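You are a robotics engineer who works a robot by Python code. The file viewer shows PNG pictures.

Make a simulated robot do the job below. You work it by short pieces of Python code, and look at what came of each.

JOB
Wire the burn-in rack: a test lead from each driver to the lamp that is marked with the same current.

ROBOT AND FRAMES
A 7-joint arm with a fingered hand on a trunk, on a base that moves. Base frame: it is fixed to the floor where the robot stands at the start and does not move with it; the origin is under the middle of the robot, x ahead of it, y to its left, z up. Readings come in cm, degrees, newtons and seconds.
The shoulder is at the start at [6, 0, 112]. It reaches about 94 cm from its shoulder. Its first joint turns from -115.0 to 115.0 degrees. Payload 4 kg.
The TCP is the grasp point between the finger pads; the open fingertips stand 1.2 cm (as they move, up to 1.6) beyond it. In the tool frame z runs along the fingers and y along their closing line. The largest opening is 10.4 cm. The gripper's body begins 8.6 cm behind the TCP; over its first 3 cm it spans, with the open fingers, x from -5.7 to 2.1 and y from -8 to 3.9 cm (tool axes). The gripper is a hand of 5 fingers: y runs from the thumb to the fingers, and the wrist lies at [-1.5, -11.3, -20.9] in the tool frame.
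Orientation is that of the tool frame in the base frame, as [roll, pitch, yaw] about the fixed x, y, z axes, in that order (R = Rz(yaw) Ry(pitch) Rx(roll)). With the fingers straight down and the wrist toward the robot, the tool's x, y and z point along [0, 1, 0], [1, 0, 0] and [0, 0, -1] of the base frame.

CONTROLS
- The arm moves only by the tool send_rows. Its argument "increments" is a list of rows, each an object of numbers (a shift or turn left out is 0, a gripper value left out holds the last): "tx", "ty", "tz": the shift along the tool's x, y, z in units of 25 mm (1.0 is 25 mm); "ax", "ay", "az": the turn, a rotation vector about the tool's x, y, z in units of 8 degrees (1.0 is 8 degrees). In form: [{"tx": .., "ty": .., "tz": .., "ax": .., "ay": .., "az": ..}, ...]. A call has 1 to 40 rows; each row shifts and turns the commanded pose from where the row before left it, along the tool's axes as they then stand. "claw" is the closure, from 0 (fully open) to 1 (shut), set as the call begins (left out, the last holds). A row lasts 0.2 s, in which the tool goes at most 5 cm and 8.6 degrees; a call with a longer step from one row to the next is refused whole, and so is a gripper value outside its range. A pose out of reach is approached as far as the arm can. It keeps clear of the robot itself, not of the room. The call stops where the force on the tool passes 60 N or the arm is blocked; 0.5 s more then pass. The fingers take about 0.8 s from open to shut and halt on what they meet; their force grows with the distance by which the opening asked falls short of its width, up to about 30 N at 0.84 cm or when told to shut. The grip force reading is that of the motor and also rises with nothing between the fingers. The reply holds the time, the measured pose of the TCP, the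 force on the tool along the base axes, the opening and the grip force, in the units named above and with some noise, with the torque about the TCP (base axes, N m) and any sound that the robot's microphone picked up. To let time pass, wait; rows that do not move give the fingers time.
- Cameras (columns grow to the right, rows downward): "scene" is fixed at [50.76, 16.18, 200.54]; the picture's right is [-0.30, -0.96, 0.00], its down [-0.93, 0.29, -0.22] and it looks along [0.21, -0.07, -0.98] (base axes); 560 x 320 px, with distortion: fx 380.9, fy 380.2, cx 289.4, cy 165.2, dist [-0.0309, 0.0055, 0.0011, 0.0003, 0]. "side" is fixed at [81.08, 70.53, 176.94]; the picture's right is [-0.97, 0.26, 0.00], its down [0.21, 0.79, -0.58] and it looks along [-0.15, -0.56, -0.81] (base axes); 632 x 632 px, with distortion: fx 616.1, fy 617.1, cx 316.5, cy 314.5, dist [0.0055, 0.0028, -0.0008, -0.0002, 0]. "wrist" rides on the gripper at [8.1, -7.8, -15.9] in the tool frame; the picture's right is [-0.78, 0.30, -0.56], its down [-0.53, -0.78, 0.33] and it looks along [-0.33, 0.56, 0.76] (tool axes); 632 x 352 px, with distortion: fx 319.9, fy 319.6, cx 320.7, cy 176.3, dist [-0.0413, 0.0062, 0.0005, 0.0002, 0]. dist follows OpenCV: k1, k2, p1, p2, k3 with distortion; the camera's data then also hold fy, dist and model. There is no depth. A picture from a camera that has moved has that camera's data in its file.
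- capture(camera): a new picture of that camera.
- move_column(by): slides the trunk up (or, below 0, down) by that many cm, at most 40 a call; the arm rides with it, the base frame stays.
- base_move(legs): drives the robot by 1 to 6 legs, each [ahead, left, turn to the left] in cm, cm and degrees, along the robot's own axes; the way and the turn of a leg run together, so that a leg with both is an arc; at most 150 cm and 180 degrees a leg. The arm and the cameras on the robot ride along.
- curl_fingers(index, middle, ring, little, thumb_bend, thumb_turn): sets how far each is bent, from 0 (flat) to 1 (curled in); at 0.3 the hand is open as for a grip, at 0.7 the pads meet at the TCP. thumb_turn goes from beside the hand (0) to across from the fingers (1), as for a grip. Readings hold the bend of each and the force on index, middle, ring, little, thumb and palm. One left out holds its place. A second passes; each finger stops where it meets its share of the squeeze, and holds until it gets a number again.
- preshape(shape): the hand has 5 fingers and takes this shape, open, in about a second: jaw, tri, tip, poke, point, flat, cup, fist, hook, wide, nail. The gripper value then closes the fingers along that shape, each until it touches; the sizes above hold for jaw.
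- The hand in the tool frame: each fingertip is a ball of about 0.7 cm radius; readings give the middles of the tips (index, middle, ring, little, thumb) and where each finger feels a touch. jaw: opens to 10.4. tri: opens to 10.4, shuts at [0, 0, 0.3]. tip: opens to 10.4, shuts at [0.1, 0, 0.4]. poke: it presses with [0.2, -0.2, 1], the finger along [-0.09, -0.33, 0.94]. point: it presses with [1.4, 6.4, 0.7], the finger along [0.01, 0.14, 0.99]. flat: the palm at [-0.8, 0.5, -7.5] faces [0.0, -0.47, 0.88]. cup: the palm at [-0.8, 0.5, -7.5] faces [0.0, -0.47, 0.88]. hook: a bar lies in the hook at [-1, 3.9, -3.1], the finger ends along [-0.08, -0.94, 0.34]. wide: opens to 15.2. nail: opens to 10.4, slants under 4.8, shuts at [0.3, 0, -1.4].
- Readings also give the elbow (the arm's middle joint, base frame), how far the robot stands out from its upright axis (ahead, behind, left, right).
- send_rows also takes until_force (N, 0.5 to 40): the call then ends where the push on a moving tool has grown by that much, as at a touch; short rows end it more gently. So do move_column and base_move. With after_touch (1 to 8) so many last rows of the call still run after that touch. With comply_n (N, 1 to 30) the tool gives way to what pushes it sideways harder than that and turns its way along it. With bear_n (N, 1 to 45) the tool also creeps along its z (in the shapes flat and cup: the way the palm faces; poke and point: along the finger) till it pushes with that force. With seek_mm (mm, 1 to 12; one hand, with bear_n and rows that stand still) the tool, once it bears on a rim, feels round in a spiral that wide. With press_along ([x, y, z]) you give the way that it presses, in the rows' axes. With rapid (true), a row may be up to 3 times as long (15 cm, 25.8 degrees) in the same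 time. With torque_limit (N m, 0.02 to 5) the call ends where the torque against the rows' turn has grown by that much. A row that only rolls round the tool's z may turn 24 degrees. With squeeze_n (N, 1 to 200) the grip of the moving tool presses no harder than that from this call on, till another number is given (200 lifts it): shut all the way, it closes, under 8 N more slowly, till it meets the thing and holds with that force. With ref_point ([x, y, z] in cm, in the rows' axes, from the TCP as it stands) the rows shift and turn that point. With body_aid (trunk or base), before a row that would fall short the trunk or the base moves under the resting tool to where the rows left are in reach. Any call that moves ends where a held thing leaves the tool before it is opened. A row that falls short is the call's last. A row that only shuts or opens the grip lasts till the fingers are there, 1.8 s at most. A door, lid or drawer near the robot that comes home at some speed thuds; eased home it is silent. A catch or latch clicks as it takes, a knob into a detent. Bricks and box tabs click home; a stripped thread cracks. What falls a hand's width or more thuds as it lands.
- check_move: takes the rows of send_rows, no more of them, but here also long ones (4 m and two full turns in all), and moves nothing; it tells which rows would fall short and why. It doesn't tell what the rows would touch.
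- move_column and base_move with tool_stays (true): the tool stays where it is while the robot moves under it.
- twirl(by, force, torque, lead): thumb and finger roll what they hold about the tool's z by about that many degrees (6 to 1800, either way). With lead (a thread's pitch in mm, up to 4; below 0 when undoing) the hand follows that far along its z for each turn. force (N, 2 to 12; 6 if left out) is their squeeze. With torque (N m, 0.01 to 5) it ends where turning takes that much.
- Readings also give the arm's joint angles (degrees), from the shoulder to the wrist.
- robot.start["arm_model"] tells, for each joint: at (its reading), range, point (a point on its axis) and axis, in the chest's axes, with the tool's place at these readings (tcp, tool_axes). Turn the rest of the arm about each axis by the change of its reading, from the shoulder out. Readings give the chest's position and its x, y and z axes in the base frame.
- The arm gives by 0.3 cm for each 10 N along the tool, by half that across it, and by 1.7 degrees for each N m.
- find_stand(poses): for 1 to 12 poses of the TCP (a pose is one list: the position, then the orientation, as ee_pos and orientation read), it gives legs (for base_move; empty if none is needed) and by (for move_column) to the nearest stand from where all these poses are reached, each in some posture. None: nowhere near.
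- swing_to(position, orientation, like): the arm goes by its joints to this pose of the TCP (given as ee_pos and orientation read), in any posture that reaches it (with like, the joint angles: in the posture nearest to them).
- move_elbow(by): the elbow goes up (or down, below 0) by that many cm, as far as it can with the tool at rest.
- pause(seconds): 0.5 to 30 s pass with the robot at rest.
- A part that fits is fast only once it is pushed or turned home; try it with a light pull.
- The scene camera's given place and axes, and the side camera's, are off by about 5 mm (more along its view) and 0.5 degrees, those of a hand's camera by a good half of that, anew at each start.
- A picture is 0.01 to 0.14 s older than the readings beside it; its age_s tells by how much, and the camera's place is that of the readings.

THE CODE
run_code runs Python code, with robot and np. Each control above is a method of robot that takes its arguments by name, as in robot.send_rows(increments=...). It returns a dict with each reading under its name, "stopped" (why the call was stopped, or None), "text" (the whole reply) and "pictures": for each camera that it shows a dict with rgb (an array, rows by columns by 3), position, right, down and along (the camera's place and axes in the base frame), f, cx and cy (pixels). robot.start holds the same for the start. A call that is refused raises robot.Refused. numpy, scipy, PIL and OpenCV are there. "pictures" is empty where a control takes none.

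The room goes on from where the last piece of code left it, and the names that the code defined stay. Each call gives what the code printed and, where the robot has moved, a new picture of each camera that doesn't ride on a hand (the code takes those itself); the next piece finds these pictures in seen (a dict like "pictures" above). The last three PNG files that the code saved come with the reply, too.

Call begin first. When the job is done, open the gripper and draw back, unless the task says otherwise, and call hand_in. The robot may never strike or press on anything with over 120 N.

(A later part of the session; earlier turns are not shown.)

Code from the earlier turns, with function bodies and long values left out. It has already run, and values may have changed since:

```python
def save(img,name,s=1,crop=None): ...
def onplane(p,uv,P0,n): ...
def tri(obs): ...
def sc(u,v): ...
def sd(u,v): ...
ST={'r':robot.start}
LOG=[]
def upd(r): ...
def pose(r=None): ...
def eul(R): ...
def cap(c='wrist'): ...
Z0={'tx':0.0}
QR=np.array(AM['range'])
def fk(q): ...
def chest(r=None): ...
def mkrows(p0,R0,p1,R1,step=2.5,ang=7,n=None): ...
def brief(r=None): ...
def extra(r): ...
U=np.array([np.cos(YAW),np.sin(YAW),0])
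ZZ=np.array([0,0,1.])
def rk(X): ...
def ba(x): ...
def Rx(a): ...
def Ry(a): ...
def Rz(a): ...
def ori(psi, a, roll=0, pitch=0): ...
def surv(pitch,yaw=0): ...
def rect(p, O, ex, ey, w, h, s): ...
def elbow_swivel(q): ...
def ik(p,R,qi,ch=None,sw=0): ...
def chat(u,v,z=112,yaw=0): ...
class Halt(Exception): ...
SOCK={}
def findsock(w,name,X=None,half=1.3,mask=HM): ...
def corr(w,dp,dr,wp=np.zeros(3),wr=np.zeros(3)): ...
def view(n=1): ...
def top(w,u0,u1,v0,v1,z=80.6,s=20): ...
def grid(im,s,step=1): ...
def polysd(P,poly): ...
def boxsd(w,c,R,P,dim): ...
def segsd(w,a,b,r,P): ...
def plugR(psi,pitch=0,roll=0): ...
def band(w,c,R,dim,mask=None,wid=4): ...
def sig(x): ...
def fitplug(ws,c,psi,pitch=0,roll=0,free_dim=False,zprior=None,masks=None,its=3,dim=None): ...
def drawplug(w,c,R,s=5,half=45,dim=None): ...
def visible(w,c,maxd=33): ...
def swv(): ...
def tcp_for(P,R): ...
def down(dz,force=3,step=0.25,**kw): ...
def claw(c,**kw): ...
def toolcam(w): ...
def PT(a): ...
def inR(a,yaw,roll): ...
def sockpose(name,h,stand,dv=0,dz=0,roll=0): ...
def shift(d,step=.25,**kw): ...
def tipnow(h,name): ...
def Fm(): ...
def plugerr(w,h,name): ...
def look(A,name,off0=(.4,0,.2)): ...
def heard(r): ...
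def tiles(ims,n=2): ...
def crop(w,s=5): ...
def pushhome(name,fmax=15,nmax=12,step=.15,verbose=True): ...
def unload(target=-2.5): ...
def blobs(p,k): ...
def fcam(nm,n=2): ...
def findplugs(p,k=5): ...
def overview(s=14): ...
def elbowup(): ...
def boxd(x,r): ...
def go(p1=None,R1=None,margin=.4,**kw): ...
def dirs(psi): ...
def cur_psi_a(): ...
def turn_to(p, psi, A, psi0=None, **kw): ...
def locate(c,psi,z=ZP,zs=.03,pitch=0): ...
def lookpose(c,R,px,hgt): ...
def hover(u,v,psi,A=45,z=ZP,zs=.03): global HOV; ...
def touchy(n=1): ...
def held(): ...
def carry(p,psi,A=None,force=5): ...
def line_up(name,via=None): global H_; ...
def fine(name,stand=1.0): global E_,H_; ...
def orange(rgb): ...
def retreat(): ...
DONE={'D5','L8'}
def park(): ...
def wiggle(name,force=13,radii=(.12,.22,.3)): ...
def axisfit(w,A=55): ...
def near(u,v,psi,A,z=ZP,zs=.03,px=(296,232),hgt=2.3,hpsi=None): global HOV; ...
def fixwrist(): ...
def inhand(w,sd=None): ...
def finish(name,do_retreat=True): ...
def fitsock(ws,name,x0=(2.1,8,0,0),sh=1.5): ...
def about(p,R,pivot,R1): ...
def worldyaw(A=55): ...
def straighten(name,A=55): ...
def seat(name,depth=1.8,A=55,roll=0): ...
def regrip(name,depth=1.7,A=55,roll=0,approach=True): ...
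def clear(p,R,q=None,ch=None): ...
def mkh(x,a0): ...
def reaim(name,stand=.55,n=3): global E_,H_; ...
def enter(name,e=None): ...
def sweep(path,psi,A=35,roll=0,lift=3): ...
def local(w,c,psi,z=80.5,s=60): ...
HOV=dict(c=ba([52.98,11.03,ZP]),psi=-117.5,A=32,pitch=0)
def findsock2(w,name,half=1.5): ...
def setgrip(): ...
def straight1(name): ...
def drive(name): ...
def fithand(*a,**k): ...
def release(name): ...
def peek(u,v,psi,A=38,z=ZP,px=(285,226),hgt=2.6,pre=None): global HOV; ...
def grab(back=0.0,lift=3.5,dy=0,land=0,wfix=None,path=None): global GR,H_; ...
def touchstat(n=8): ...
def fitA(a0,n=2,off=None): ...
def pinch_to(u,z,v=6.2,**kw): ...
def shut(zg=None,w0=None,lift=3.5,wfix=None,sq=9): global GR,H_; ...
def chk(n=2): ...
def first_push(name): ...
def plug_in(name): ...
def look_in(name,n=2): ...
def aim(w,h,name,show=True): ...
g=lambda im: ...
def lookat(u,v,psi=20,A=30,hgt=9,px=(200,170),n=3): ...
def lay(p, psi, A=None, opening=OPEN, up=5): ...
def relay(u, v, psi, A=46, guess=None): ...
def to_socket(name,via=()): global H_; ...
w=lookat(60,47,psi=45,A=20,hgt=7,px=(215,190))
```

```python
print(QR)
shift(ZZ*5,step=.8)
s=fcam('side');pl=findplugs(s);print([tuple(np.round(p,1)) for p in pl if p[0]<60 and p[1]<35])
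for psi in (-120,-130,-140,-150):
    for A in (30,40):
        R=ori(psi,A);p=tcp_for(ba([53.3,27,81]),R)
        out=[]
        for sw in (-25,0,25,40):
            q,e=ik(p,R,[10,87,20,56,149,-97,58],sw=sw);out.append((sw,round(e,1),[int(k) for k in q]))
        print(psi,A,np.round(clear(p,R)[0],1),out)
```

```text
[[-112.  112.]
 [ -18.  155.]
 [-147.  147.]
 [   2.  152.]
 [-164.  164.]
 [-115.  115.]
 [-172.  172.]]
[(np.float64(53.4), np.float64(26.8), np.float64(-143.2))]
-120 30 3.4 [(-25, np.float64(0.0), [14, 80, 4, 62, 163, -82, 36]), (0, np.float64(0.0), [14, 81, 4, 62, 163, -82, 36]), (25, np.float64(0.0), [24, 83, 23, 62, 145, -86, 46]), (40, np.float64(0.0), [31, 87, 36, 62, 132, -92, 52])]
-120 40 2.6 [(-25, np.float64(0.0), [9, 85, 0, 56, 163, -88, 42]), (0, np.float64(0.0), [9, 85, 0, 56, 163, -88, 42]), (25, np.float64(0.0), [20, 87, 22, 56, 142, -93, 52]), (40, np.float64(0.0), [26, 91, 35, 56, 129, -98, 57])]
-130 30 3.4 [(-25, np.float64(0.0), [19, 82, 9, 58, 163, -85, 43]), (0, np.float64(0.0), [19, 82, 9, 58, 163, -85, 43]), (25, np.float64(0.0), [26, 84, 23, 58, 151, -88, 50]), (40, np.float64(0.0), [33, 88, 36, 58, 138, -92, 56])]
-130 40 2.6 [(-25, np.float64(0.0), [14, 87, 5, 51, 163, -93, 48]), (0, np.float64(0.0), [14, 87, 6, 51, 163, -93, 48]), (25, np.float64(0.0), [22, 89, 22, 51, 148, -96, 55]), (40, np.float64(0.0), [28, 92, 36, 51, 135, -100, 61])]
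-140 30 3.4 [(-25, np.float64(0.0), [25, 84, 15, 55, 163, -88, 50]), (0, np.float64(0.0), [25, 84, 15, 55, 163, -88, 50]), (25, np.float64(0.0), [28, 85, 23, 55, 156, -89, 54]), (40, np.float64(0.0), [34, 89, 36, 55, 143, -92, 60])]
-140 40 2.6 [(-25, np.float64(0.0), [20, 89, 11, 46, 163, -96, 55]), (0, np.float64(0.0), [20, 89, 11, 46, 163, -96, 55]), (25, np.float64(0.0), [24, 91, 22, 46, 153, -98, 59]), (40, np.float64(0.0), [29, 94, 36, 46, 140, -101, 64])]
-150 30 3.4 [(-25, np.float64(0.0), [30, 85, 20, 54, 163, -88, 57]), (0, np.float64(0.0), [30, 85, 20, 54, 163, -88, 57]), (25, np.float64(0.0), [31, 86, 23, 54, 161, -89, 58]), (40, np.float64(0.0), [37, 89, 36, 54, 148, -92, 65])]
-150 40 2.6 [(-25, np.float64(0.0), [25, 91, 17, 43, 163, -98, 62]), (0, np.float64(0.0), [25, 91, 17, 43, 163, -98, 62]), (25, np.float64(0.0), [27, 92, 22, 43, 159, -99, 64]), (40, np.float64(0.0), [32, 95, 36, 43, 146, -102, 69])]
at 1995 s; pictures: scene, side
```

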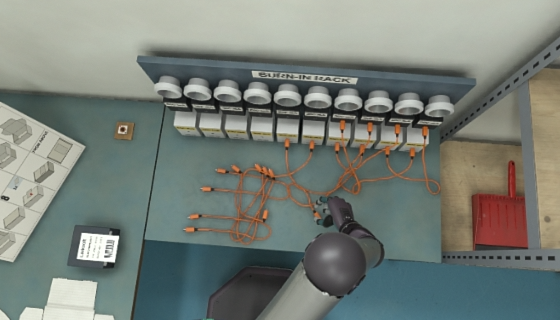

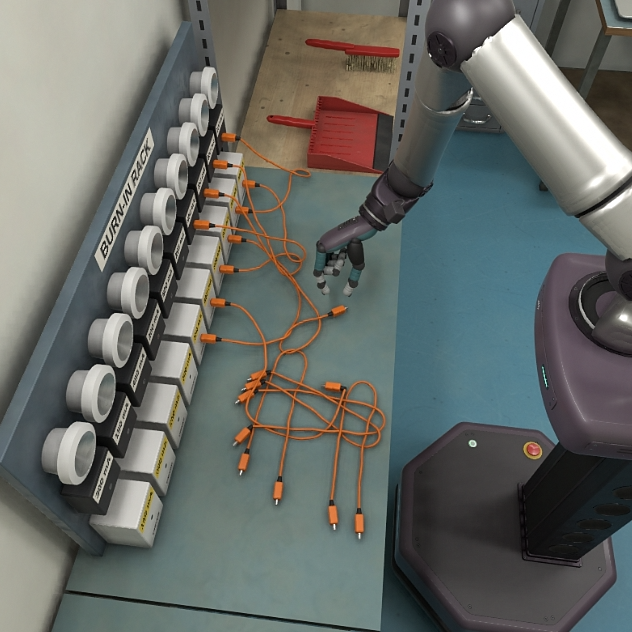

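```python
try:
    go(ba([53,30,96]),fix=False,quiet=True,until_force=5)
    turn_to(ba([53,32,100]),-20,38,until_force=5)
    turn_to(ba([50,32,98]),-100,38,until_force=5);print(brief(),round(swv()))
    go(ba([51,30,90]),ori(-133,38),fix=False,quiet=True,until_force=5);print(brief(),round(swv()))
    near(53.4,26.8,-143,38,px=(300,236),hgt=2.3,hpsi=-134)
except Halt as e: print('HALT',e)
print(brief())
```

```text
t2009 p[58.3, 11.21, 98.06] o[180.0, -38.1, -121.7] F[0.5, -0.4, -0.2] gap2.49 gf0.0 q[4, 54, 5, 91, 154, -85, 39] stop:None 4
t2013 p[58.59, 9.17, 90.0] o[179.9, -37.9, -154.4] F[0.2, -0.7, 0.6] gap2.49 gf0.1 q[24, 73, 22, 70, 156, -93, 59] stop:None 21
 look [  53.75   26.84   80.66 -141.99  -11.31   -5.49] 0.16 [435] F [0.3  0.06 0.08]
 look [  53.63   26.81   80.67 -142.08  -10.12   -1.88] 0.16 [515] F [ 0.11 -0.24  0.05]
t2018 p[61.71, 4.98, 83.25] o[-179.6, -38.1, -155.8] F[0.01, -0.26, 0.05] gap2.49 gf0.2 q[24, 89, 26, 48, 149, -99, 57] stop:None 28 (np.float64(2.013136062423575), 'lamps', 2)
t2018 p[61.71, 4.98, 83.25] o[-179.6, -38.1, -155.8] F[0.01, -0.26, 0.05] gap2.49 gf0.2 q[24, 89, 26, 48, 149, -99, 57] stop:None
at 2018 s; pictures: scene, side, w.png, a.png
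```

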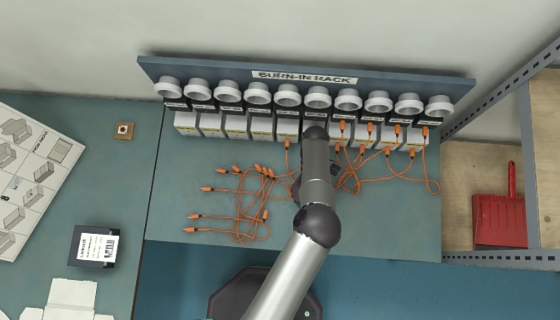

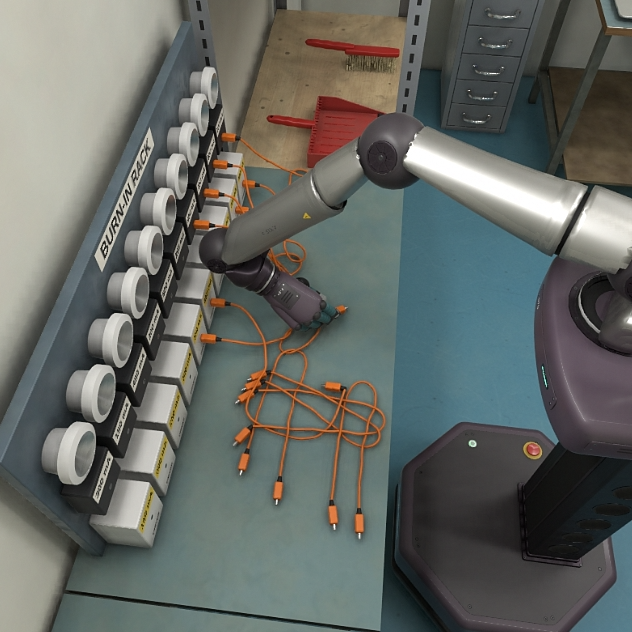

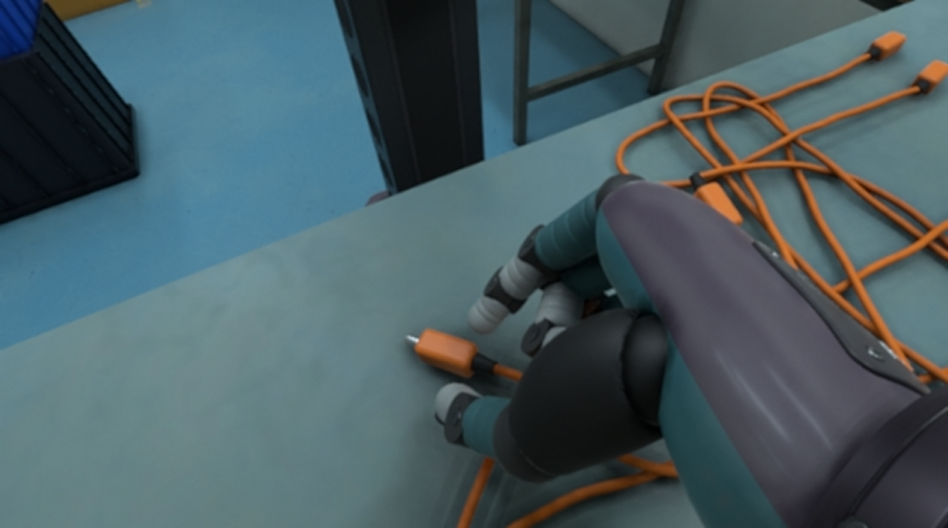

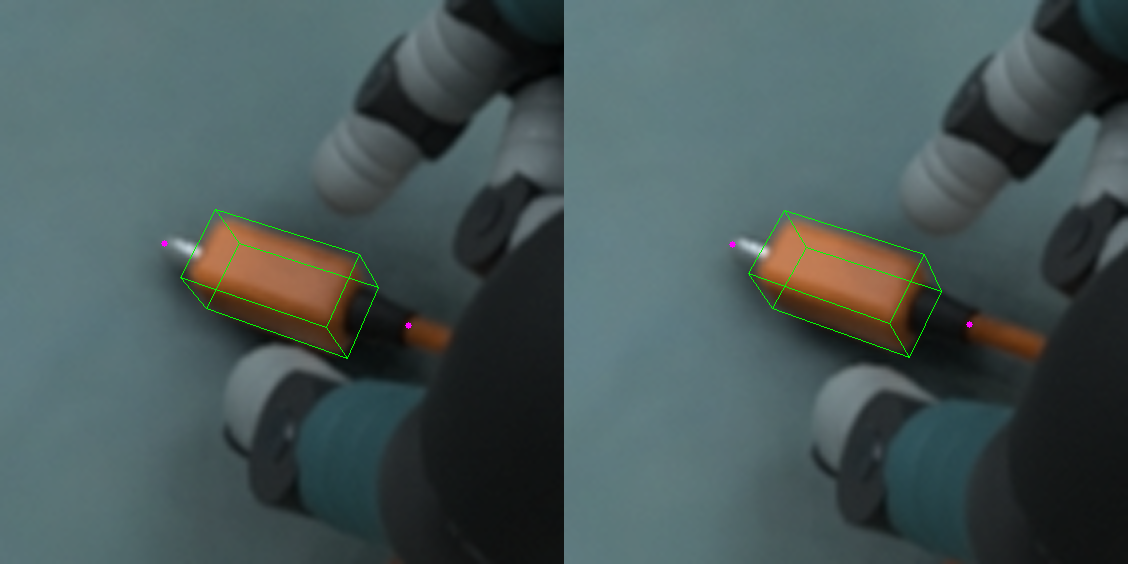

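```python
try:
    HOV['c'][2]=80.75;HOV['psi']=-136
    grab(back=.1,lift=3)
except Halt as e: print('HALT',e)
try:
    w=view(2);h=fithand(w,a0=46,off0=(.45,-.1,.5),sd=(.5,.06,.08,6,3,5));print(h['x'],h['rms'],held())
    if held():
        turn_to(ba([55,30,86.5]),-80,38,psi0=-136,step=1.0,ang=5,until_force=5)
        carry(ba([59,33,89]),-15);w,h=chk();save(w,'w.png',1.5);save(h['im'],'a.png')
except Halt as e: print('HALT',e)
print(brief())
```

```text
down z 81.24 [0.1, 0.1, 0.1, 0.1, 0.9, 0.0] [None, None, None, None, [-0.51, -2.19, 1.13]]
 shut 0.96 3.2 [4.4, 0.0, 0.1, 0.0, 5.0, 0.1] [[0.1, 0.62, 0.41], None, None, None, [-0.01, -0.75, 0.41]]
 held [ 0.51 -0.04  0.55 44.36 -0.26 -3.14] 0.09 w0 0.54 gf 4.3 gap 0.96 F [ 0.03  0.31 -0.11] [0.06, 1.18, 0.45] [-0.02, -1.22, 0.31]
[ 0.59 -0.04  0.47 46.14  0.5  -2.21] 0.08876127103262062 True
HALT t2043 p[61.15, 6.73, 85.45] o[178.9, -38.5, 25.0] F[1.2, -0.2, -0.6] gap0.78 gf4.1 q[83, 78, 41, 124, 164, 37, 172] stop:None touch: [[0.06, 0.58, 0.36], -, -, -, [0.17, -0.68, 0.39]] | out of reach, approached as far as the arm can: row 2 (row 2: joint 5, 7 at its end (1 is at the shoulder); short by 0.2 cm and 5.0 degrees)
t2043 p[61.15, 6.73, 85.45] o[178.9, -38.5, 25.0] F[1.2, -0.2, -0.6] gap0.78 gf4.1 q[83, 78, 41, 124, 164, 37, 172] stop:None
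at 2043 s; pictures: scene, side, b.png
```

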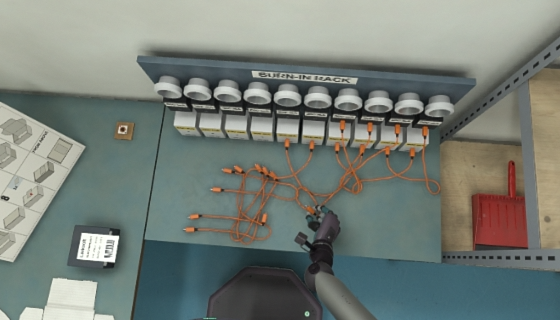

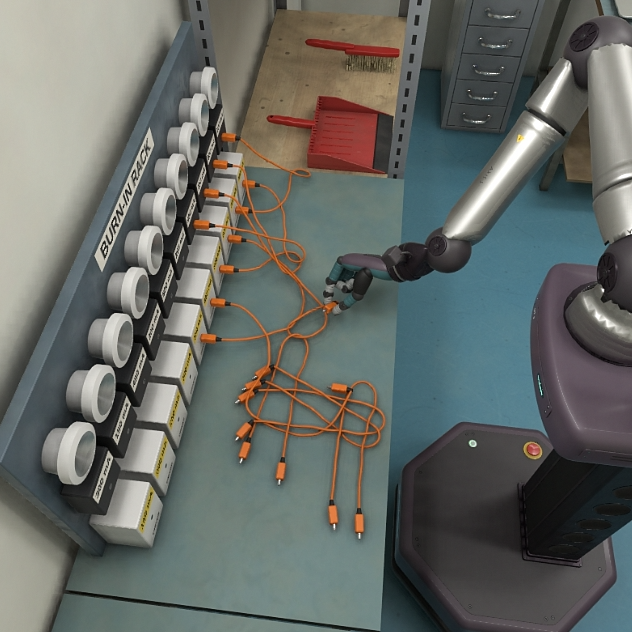

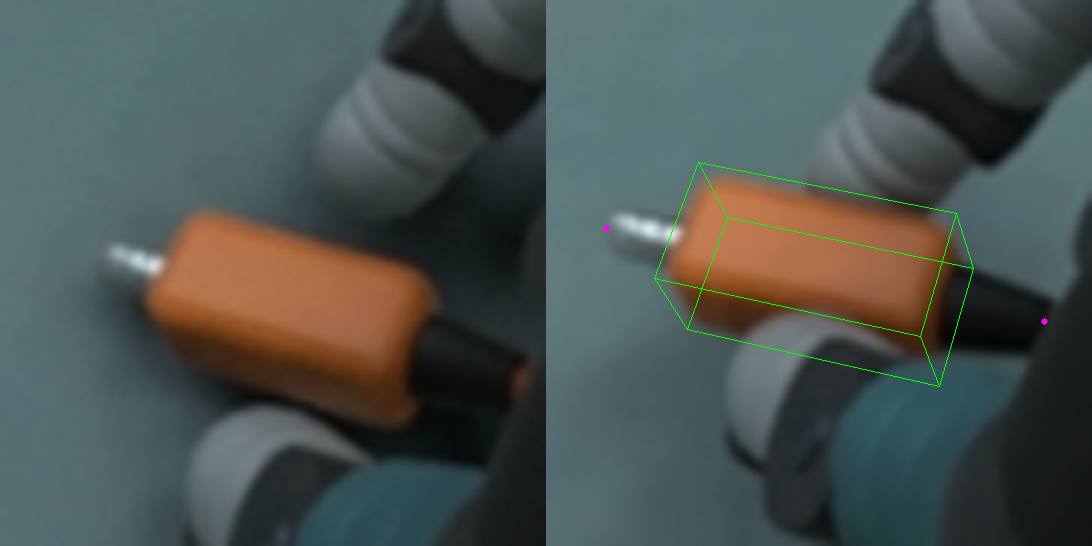

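```python
for l in LOG[-9:]: print(round(l['t'],1),np.round(rk(l['ee_pos']),1),round(l['orientation'][2]+21.6),[round(x) for x in l['joint angles']],l['ft_force'],l['stopped'],heard(l))
def turn_to(p,psi,A,psi0=None,**kw):
    # turn by way of headings between -170 and 190, never round the other side
    ps0=cur_psi_a() if psi0 is None else psi0
    if psi0 is None and ps0<-170: ps0+=360
    p0=pose()[0];n=max(1,int(np.ceil(abs(psi-ps0)/50)))
    for i in range(1,n+1):
        go(p0+(np.array(p)-p0)*i/n,ori(ps0+(psi-ps0)*i/n,A),fix=False,quiet=True,**kw)
        if abs(swv())>25: upd(robot.move_elbow(by=20))
w,h=chk();save(w,'w.png',1.5);save(h['im'],'a.png');pl=overview()
```

```text
2031.6 [54.  27.6 84.5] 181 [46, 88, 43, 53, 158, -95, 89] [0.4, -0.1, 0.0] None []
2032.6 [54.  27.6 84.5] 181 [44, 87, 40, 53, 161, -95, 87] [0.1, -0.8, -1.2] None []
2035.2 [54.5 28.  84.9] 137 [67, 87, 51, 72, 165, -68, 114] [0.0, 0.0, -0.7] None []
2035.6 [54.5 28.  84.9] 137 [68, 87, 51, 72, 165, -68, 114] [0.7, 0.2, -0.5] None []
2038.1 [54.1 28.3 85.3] 94 [88, 85, 53, 99, 165, -26, 136] [0.5, -0.3, 0.9] None []
2038.6 [54.1 28.3 85.3] 94 [88, 85, 53, 99, 165, -26, 136] [-0.3, -0.9, 0.3] None []
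2041.4 [54.5 28.7 85.5] 51 [85, 79, 43, 122, 165, 30, 167] [1.3, 0.5, 0.1] None []
2042.1 [54.5 28.7 85.5] 51 [84, 78, 42, 122, 162, 31, 171] [0.1, 0.5, 0.2] None []
2043.4 [54.4 28.8 85.4] 47 [83, 78, 41, 124, 164, 37, 172] [1.2, -0.2, -0.6] None []
  chk [54.3 28.8 85.5] [  0.1   -0.69  -1.35  15.92  -9.6  -13.87] 0.32 F [ 0.19  0.46 -0.25] f 4.8 0.78 [0.06, 1.18, 0.45] [0.08, -1.3, 0.3]
0:(46.3,66.4,95) 1:(50.5,65.5,103) 2:(59.5,59.5,90) 3:(66.0,56.8,82) 4:(66.8,53.3,66) 5:(65.5,41.7,40) 6:(76.8,35.9,-6) 7:(76.8,27.6,-7) 8:(76.7,19.2,-6) 9:(76.8,10.9,-13)
at 2048 s; pictures: scene, side, w.png, a.png, ov.png
```

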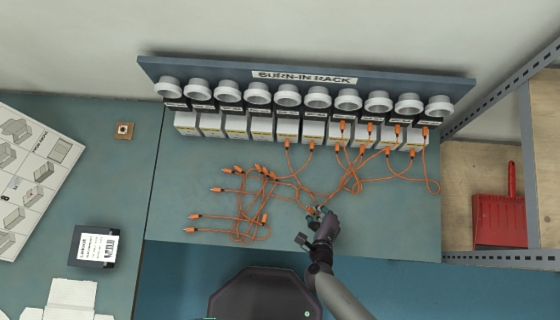

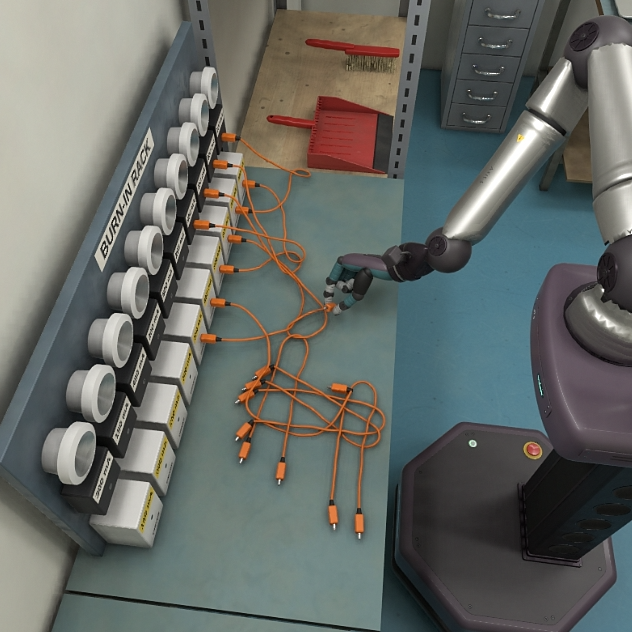

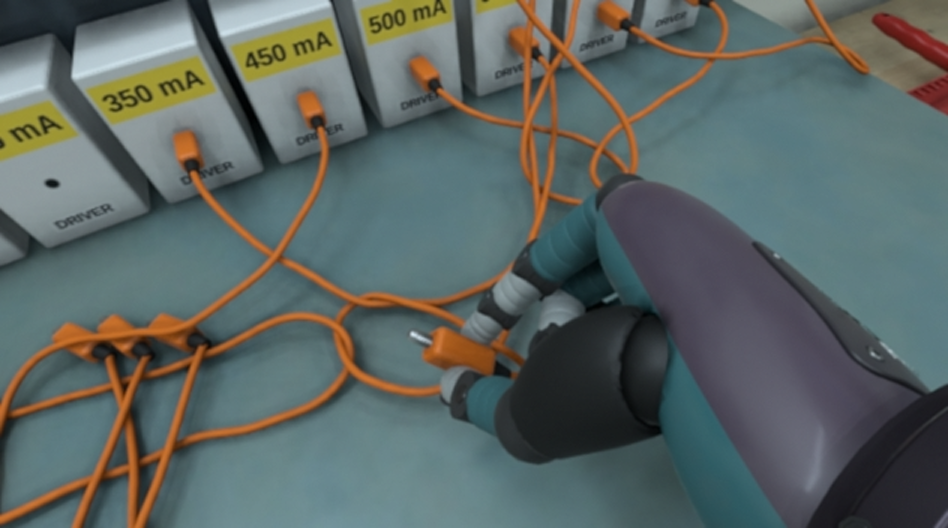

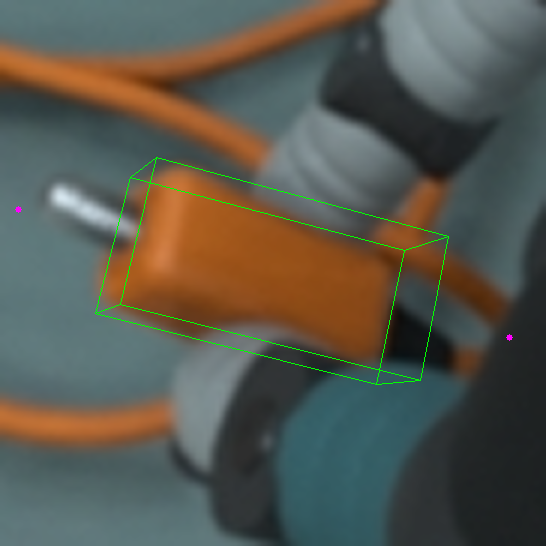

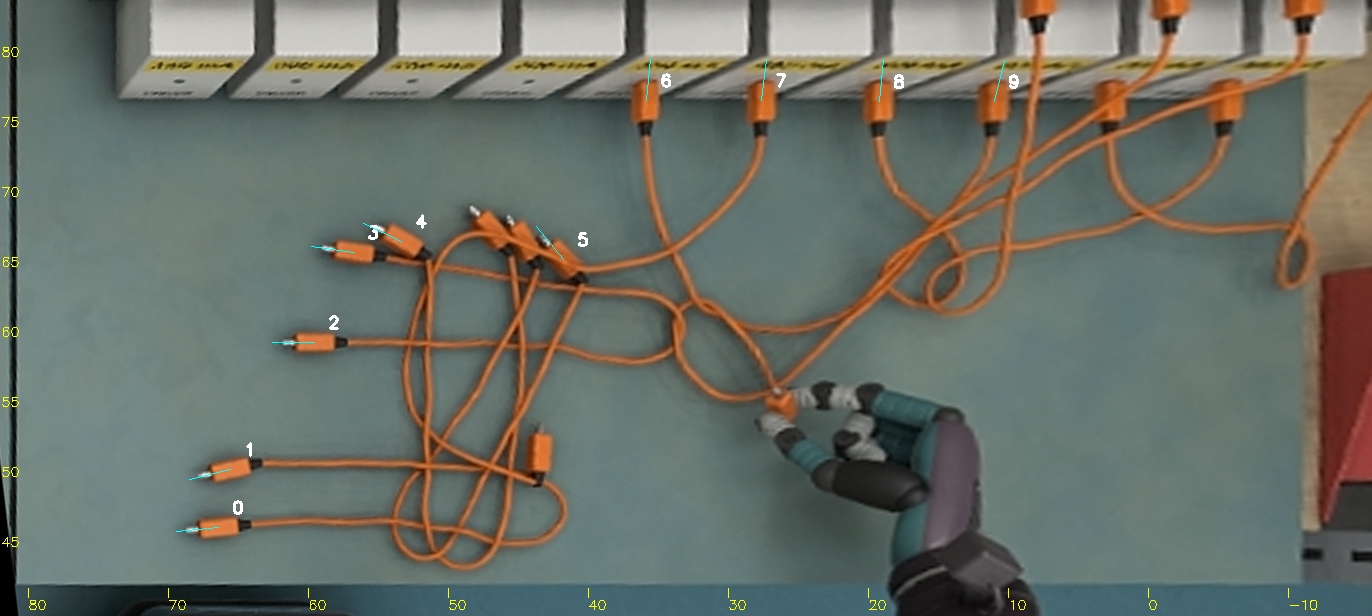

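```python
p,R=pose()
for psi in (50,60,70):
    rows=mkrows(p,R,ba([66.5,27.5,84.5]),ori(psi,38),step=1.0)
    r=robot.check_move(increments=rows);print(psi,r['text'][:400])
```

```text
50 would fall short: row 3, 6, 10 (row 3: joint 5, 7 at its end (1 is at the shoulder); short by 1.0 cm and 1.0 degrees; another posture of the arm reaches the last pose; with body_aid the robot looks for a place from which the rows are in reach)
fingertips at the last pose, as now bent (base frame): [[72.9, 0.2, 84.3], [68.4, -0.7, 88.3], [66.8, -1.3, 87.9], [65.5, -1.7, 87.6], [71.7, 2.3, 84.4]]
60 every row is in reach
fingertips at the last pose, as now bent (base frame): [[73.1, 0.4, 84.3], [68.7, -1.3, 88.3], [67.3, -2.2, 87.9], [66.1, -2.8, 87.6], [71.5, 2.2, 84.4]]
70 every row is in reach
fingertips at the last pose, as now bent (base frame): [[73.1, 0.5, 84.3], [69.2, -1.9, 88.3], [67.9, -3.0, 87.9], [66.9, -3.8, 87.6], [71.3, 2.1, 84.4]]
at 2049 s; pictures: scene, side
```

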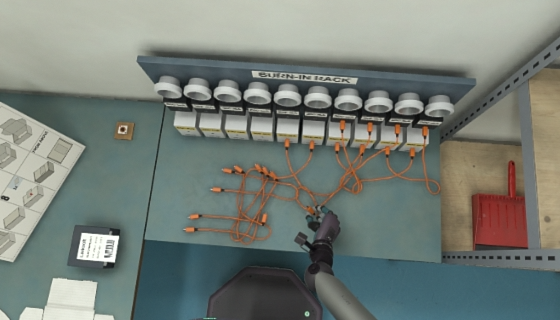

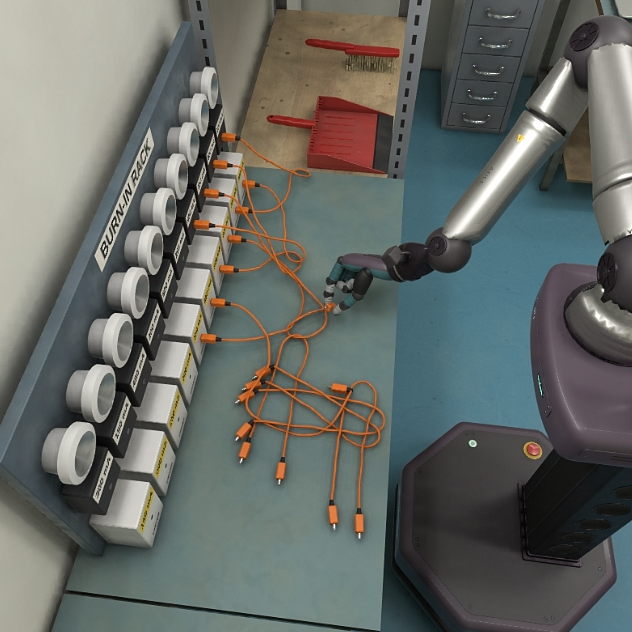

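```python
try:
    go(ba([60,29,86]),ori(58,34),fix=False,quiet=True,step=1,ang=4,until_force=5)
    go(ba([67,28,84.5]),ori(60,28),fix=False,quiet=True,step=1,ang=4,until_force=5)
except Halt as e: print('HALT',e)
w=view(1);save(w,'w.png',1.5);print(brief(),held())
s=fcam('side');save(s['rgb'],'s.png',3.5,crop=(190,200,400,400))
```

```text
HALT t2053 p[66.35, 4.97, 85.87] o[179.6, -34.6, 37.0] F[0.6, 0.1, -0.4] gap0.78 gf3.8 q[74, 74, 43, 114, 165, 21, 172] stop:None touch: [[0.11, 0.55, 0.37], -, -, -, [0.09, -0.66, 0.37]] | out of reach, approached as far as the arm can: row 1 (row 1: joint 5, 7 at its end (1 is at the shoulder); short by 1.1 cm and 1.0 degrees)
t2053 p[66.34, 4.97, 85.87] o[179.6, -34.6, 37.0] F[0.2, 0.23, -0.24] gap0.78 gf3.4 q[74, 74, 43, 114, 165, 21, 172] stop:None True
at 2053 s; pictures: scene, side, w.png, s.png
```

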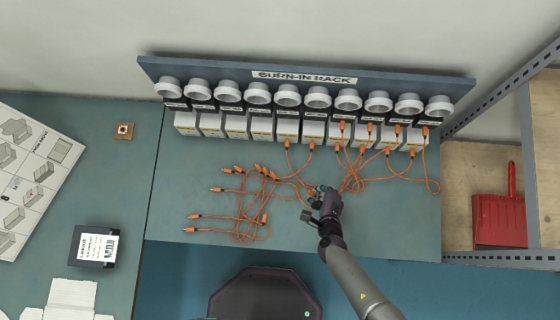

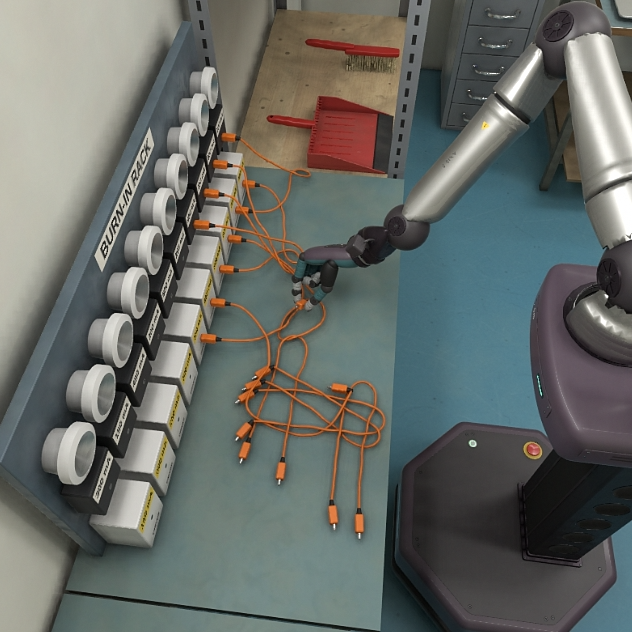

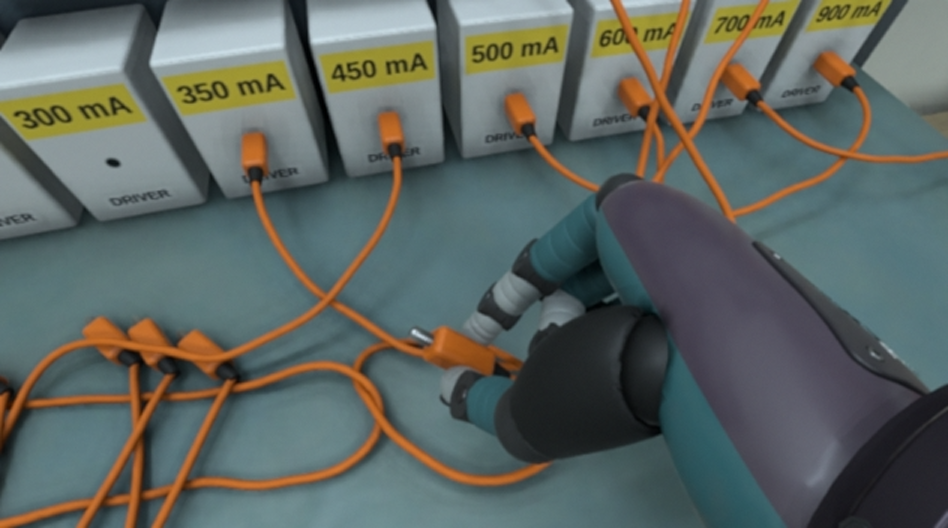

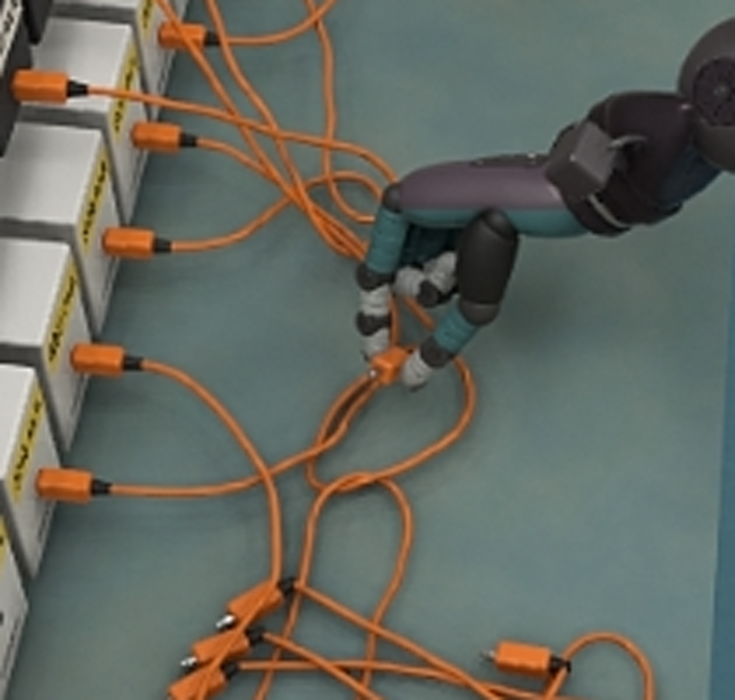

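```python
try:
    for p,psi in [([56,28.5,86],70),([54,28.3,85.7],94),([54,28,85.5],137),([53.5,28,85.3],180),([53.5,28,85.3],222),([54,29,85.5],260)]:
        go(ba(p),ori(psi,38),fix=False,quiet=True,step=1,ang=5,until_force=5);print(psi,brief(),round(swv()),held())
    elbowup()
except Halt as e: print('HALT',e)
w=view(1);save(w,'w.png',1.5);print(brief(),held())
```

```text
70 t2056 p[62.48, 5.74, 85.96] o[-180.0, -37.8, 48.6] F[0.3, 0.2, -0.5] gap0.78 gf3.9 q[89, 82, 50, 111, 150, 2, 167] stop:None 58 True
94 t2058 p[60.68, 6.41, 85.69] o[179.7, -37.9, 72.6] F[0.8, -1.4, -0.4] gap0.78 gf3.9 q[92, 91, 61, 99, 145, -30, 151] stop:None 71 True
137 t2060 p[60.63, 6.03, 85.65] o[179.9, -38.1, 115.4] F[-0.3, -0.4, -0.9] gap0.78 gf3.9 q[74, 96, 68, 73, 145, -73, 126] stop:None 76 True
180 t2063 p[60.09, 6.49, 85.12] o[179.8, -37.8, 158.3] F[-1.6, -0.2, -0.3] gap0.78 gf4.5 q[54, 96, 66, 57, 138, -100, 101] stop:None 72 True
222 t2066 p[60.01, 6.26, 85.27] o[179.7, -38.4, -159.3] F[-0.2, -0.1, -0.4] gap0.75 gf3.8 q[39, 93, 56, 58, 126, -109, 73] stop:None 61 True
260 t2068 p[60.82, 7.07, 85.69] o[180.0, -38.1, -121.4] F[0.2, -0.5, -1.4] gap0.75 gf3.8 q[31, 82, 46, 75, 116, -102, 56] stop:None 49 True
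t2071 p[60.88, 7.03, 85.78] o[180.0, -38.1, -121.4] F[-0.31, -0.35, -0.18] gap0.75 gf4.3 q[10, 71, 11, 76, 145, -84, 41] stop:None True
at 2071 s; pictures: scene, side, w.png
```

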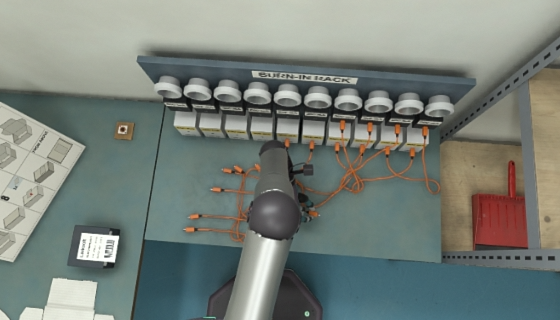

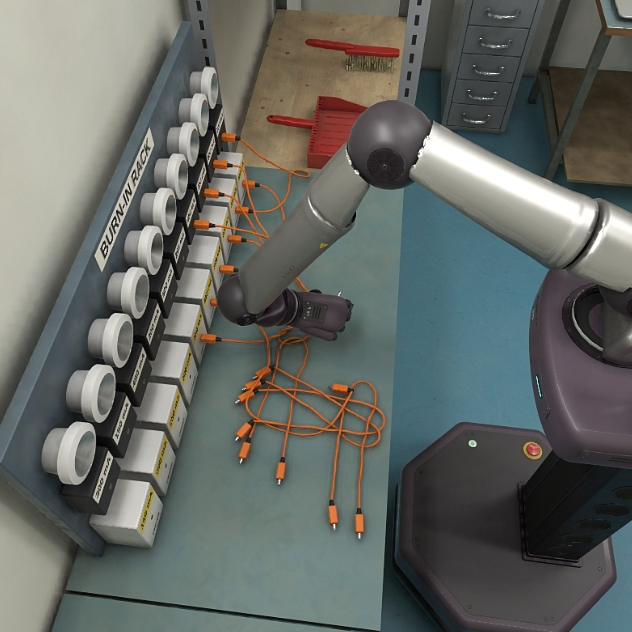

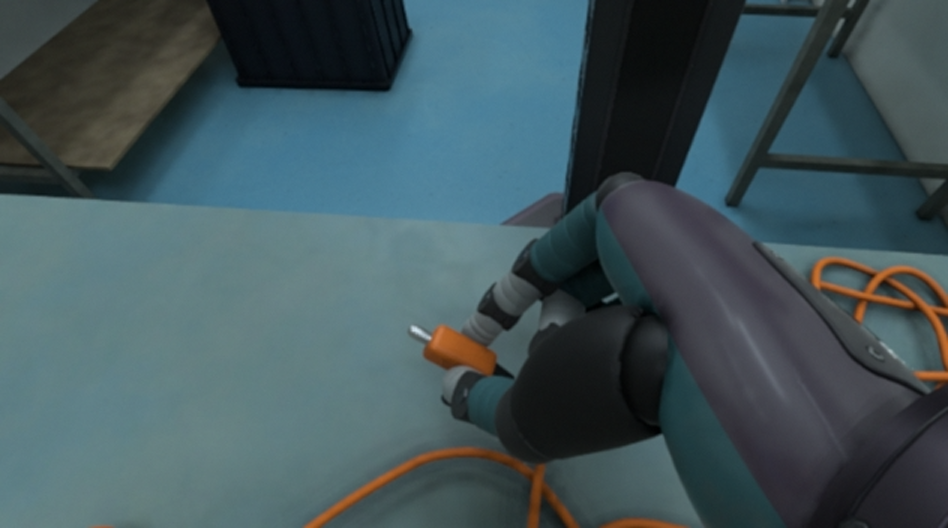

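```python
r=upd(robot.pause(seconds=.5));print(brief(),held(),round(cur_psi_a()),rk(pose()[0]),sorted(DONE))
try:
    if held() and abs(cur_psi_a()+100)<10:
        GR['A']=30
        upd(robot.send_rows(increments=[Z0]*3,claw=1.0,squeeze_n=12));print(ST['r']['finger forces'])
        carry(ba([59,28,85.5]),-60);print(Fm())
        carry(ba([67,27,84.5]),-30);print(Fm())
except Halt as e: print('HALT',e)
w=view(1);save(w,'w.png',1.5);print(brief(),held())
s=fcam('side');save(s['rgb'],'s.png',3.5,crop=(190,200,400,400))
```

```text
t2073 p[60.88, 7.04, 85.77] o[180.0, -38.1, -121.4] F[0.05, 0.32, -0.06] gap0.75 gf3.7 q[10, 71, 11, 76, 145, -84, 41] stop:None True -100 [54.01 28.96 85.77] ['D10', 'D5', 'D6', 'D7', 'D8', 'D9', 'L10', 'L7', 'L8', 'L9']
[5.6, 0.0, 0.0, 0.0, 5.6, 0.0]
[-0.32 -0.29  0.05]
[ 0.54 -0.14 -0.16]
t2082 p[72.14, 0.4, 84.53] o[-180.0, -30.0, -51.7] F[0.35, 0.05, -0.3] gap0.80 gf5.1 q[7, 66, 8, 88, 103, -54, 10] stop:None True
at 2082 s; pictures: scene, side, w.png, s.png
```

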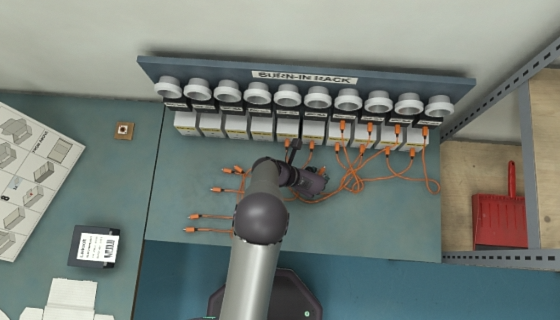

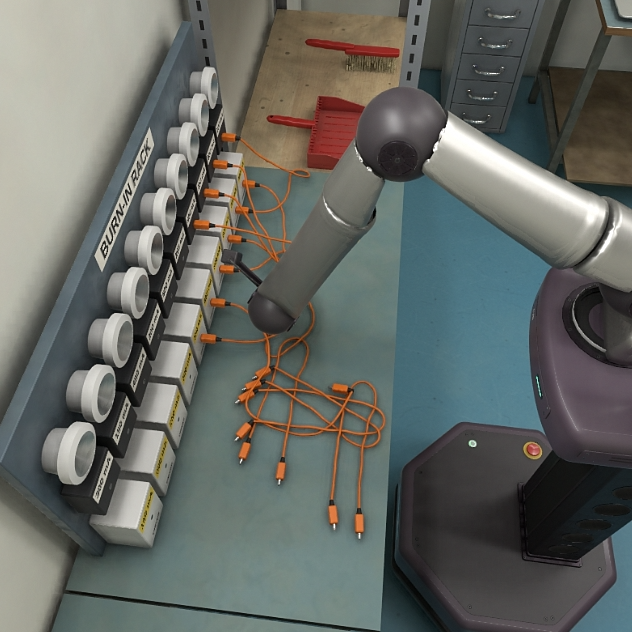

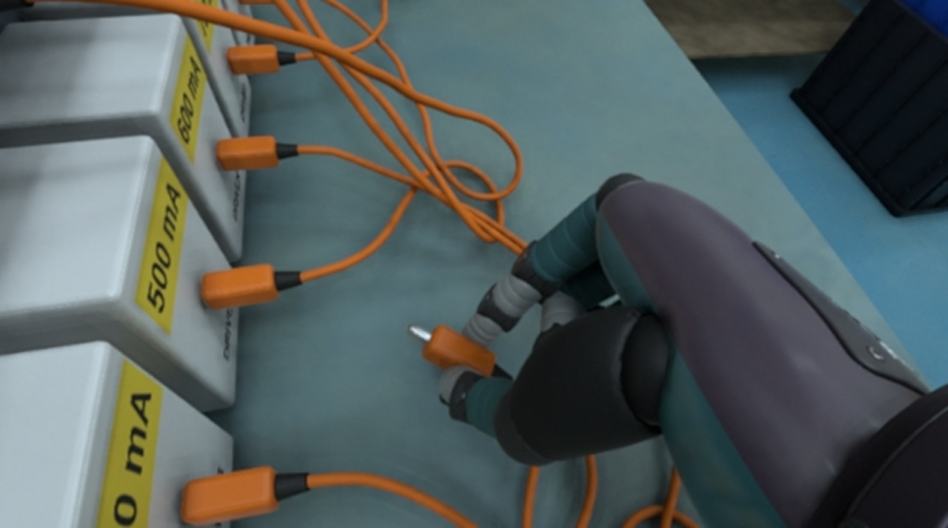

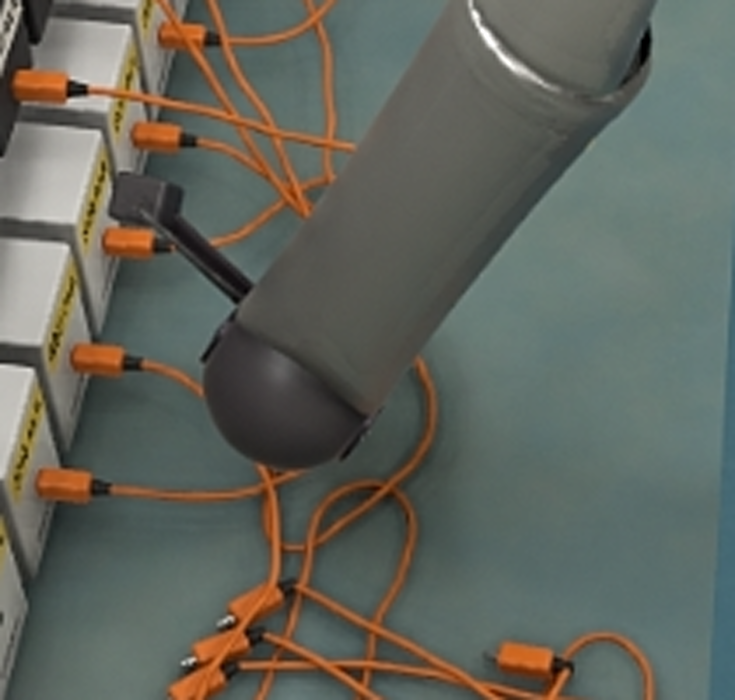

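```python
try:
    carry(ba([70.5,26.3,83.5]),-22)
    x,e=relay(69.3,26.6,-22)
except Halt as e: print('HALT',e)
print(brief())
```

```text
lay z 81.43 touch [0.09 0.04 0.7 ]
 lies [ 70.24  26.07  80.68 -27.48  -0.21   6.96] 0.09 [441]
t2092 p[74.19, -0.72, 83.61] o[-180.0, -29.9, -43.5] F[0.02, -0.05, -0.08] gap2.18 gf0.1 q[7, 67, 6, 87, 96, -50, 8] stop:None
at 2092 s; pictures: scene, side, w.png, a.png
```

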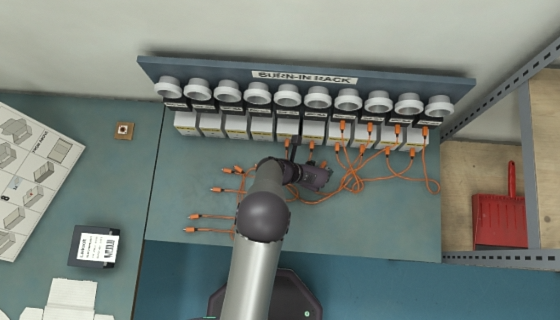

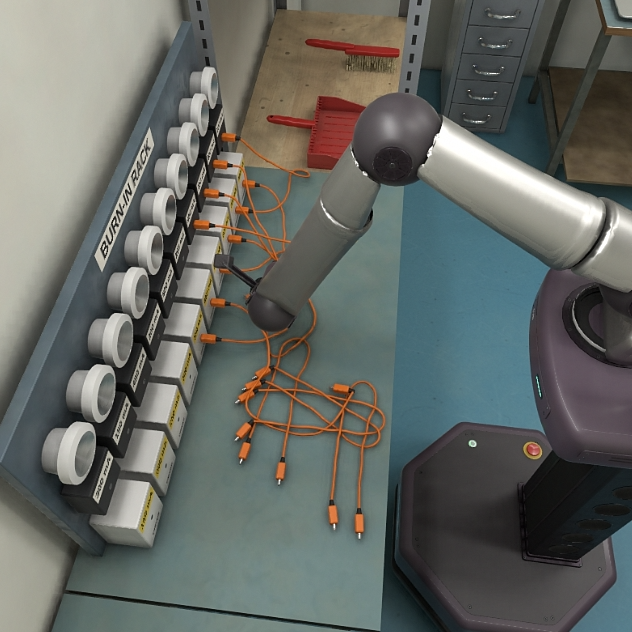

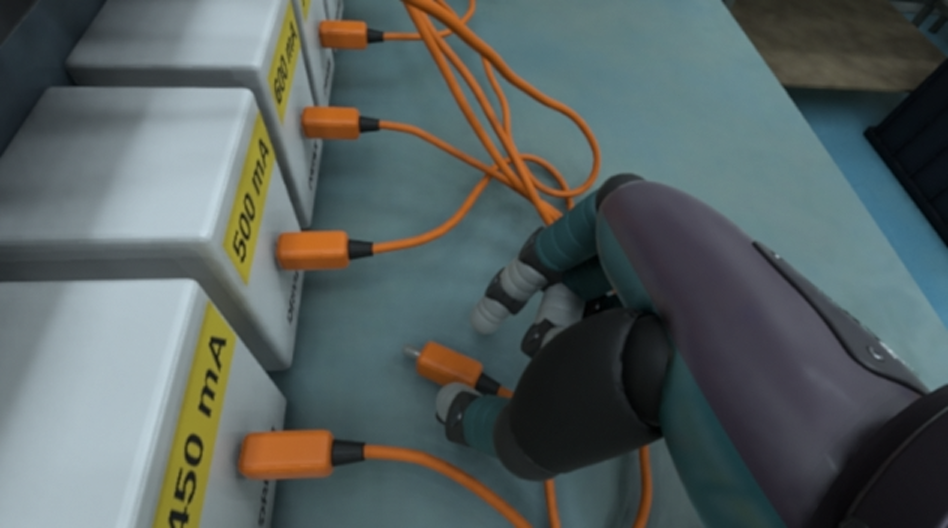

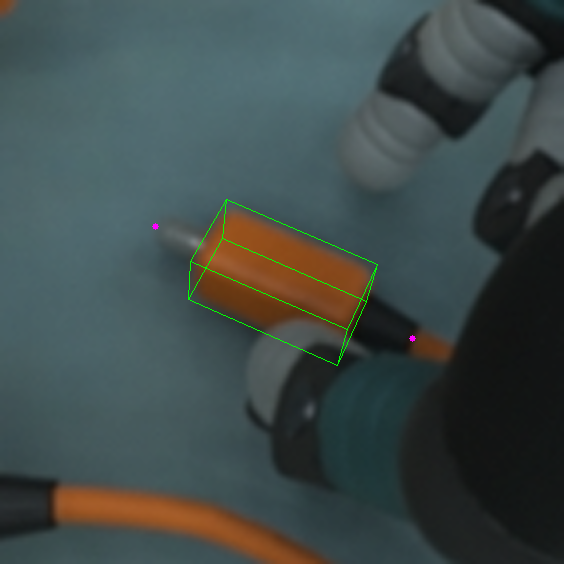

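```python
ims=[]
try:
    near(x[0],x[1],x[3],46,hpsi=-24)
    grab(back=.3,lift=4)
    for p in ([69,29,89.5],[70,35,94]):
        carry(ba(p),-5);w,h=chk();ims.append(h['im'])
    save(np.hstack(ims),'c.png')
    to_socket('L5')
except Halt as e: print('HALT',e)
print(brief())
```

```text
look [ 70.32  26.06  80.67 -28.77  -1.56   8.01] 0.09 [488] F [-0.13  0.36 -0.06]
 look [ 70.15  26.12  80.67 -29.2   -2.64   7.58] 0.1 [471] F [-0.13  0.06  0.22]
t2095 p[74.23, 0.85, 83.25] o[-179.9, -46.0, -45.7] F[-0.1, 0.1, 0.22] gap2.18 gf0.0 q[-1, 71, 1, 92, 84, -53, 39] stop:None 1 (np.float64(3.7459477680853297), 'table', 8)
 down z 81.18 [0.0, 0.0, 0.1, 0.0, 0.4, 0.1] [None, None, None, None, [-0.58, -2.08, 1.26]]
 shut 0.9 5.8 [5.7, 0.0, 0.1, 0.0, 5.7, 0.1] [[0.09, 0.64, 0.37], None, None, None, [0.0, -0.73, 0.29]]
 held [ 0.56 -0.05  0.55 49.21 -0.87 -0.35] 0.08 w0 0.56 gf 6.2 gap 0.9 F [ 0.34  0.04 -0.58] [0.17, 1.13, 0.41] [-0.03, -1.35, 0.3]
  chk [68.9 28.9 89.4] [ 0.58 -0.04  0.55 47.3  -0.64 -0.32] 0.08 F [-0.41 -0.16 -0.1 ] f 5.8 0.9 [0.17, 1.13, 0.41] [-0.03, -1.35, 0.3]
  chk [70.1 35.2 94.1] [ 0.69 -0.04  0.46 39.09 -2.02 -5.91] 0.22 F [-0.32 -0.05 -0.13] f 5.8 0.78 [0.17, 1.13, 0.41] [-0.03, -1.35, 0.3]
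  chk [74.  38.2 97.1] [ 0.67 -0.02  0.51 35.16 -1.57 -2.5 ] 0.09 F [-0.49 -0.11 -0.08] f 6.0 0.73 [0.17, 1.13, 0.41] [0.0, -1.19, 0.28]
HALT plug tipped in the hand
t2118 p[82.84, 8.27, 97.11] o[179.8, -45.8, -21.7] F[-0.5, 0.08, -0.08] gap0.73 gf4.9 q[-7, 50, 2, 102, 75, -45, 26] stop:None
at 2118 s; pictures: scene, side, a.png, c.png, b.png
```

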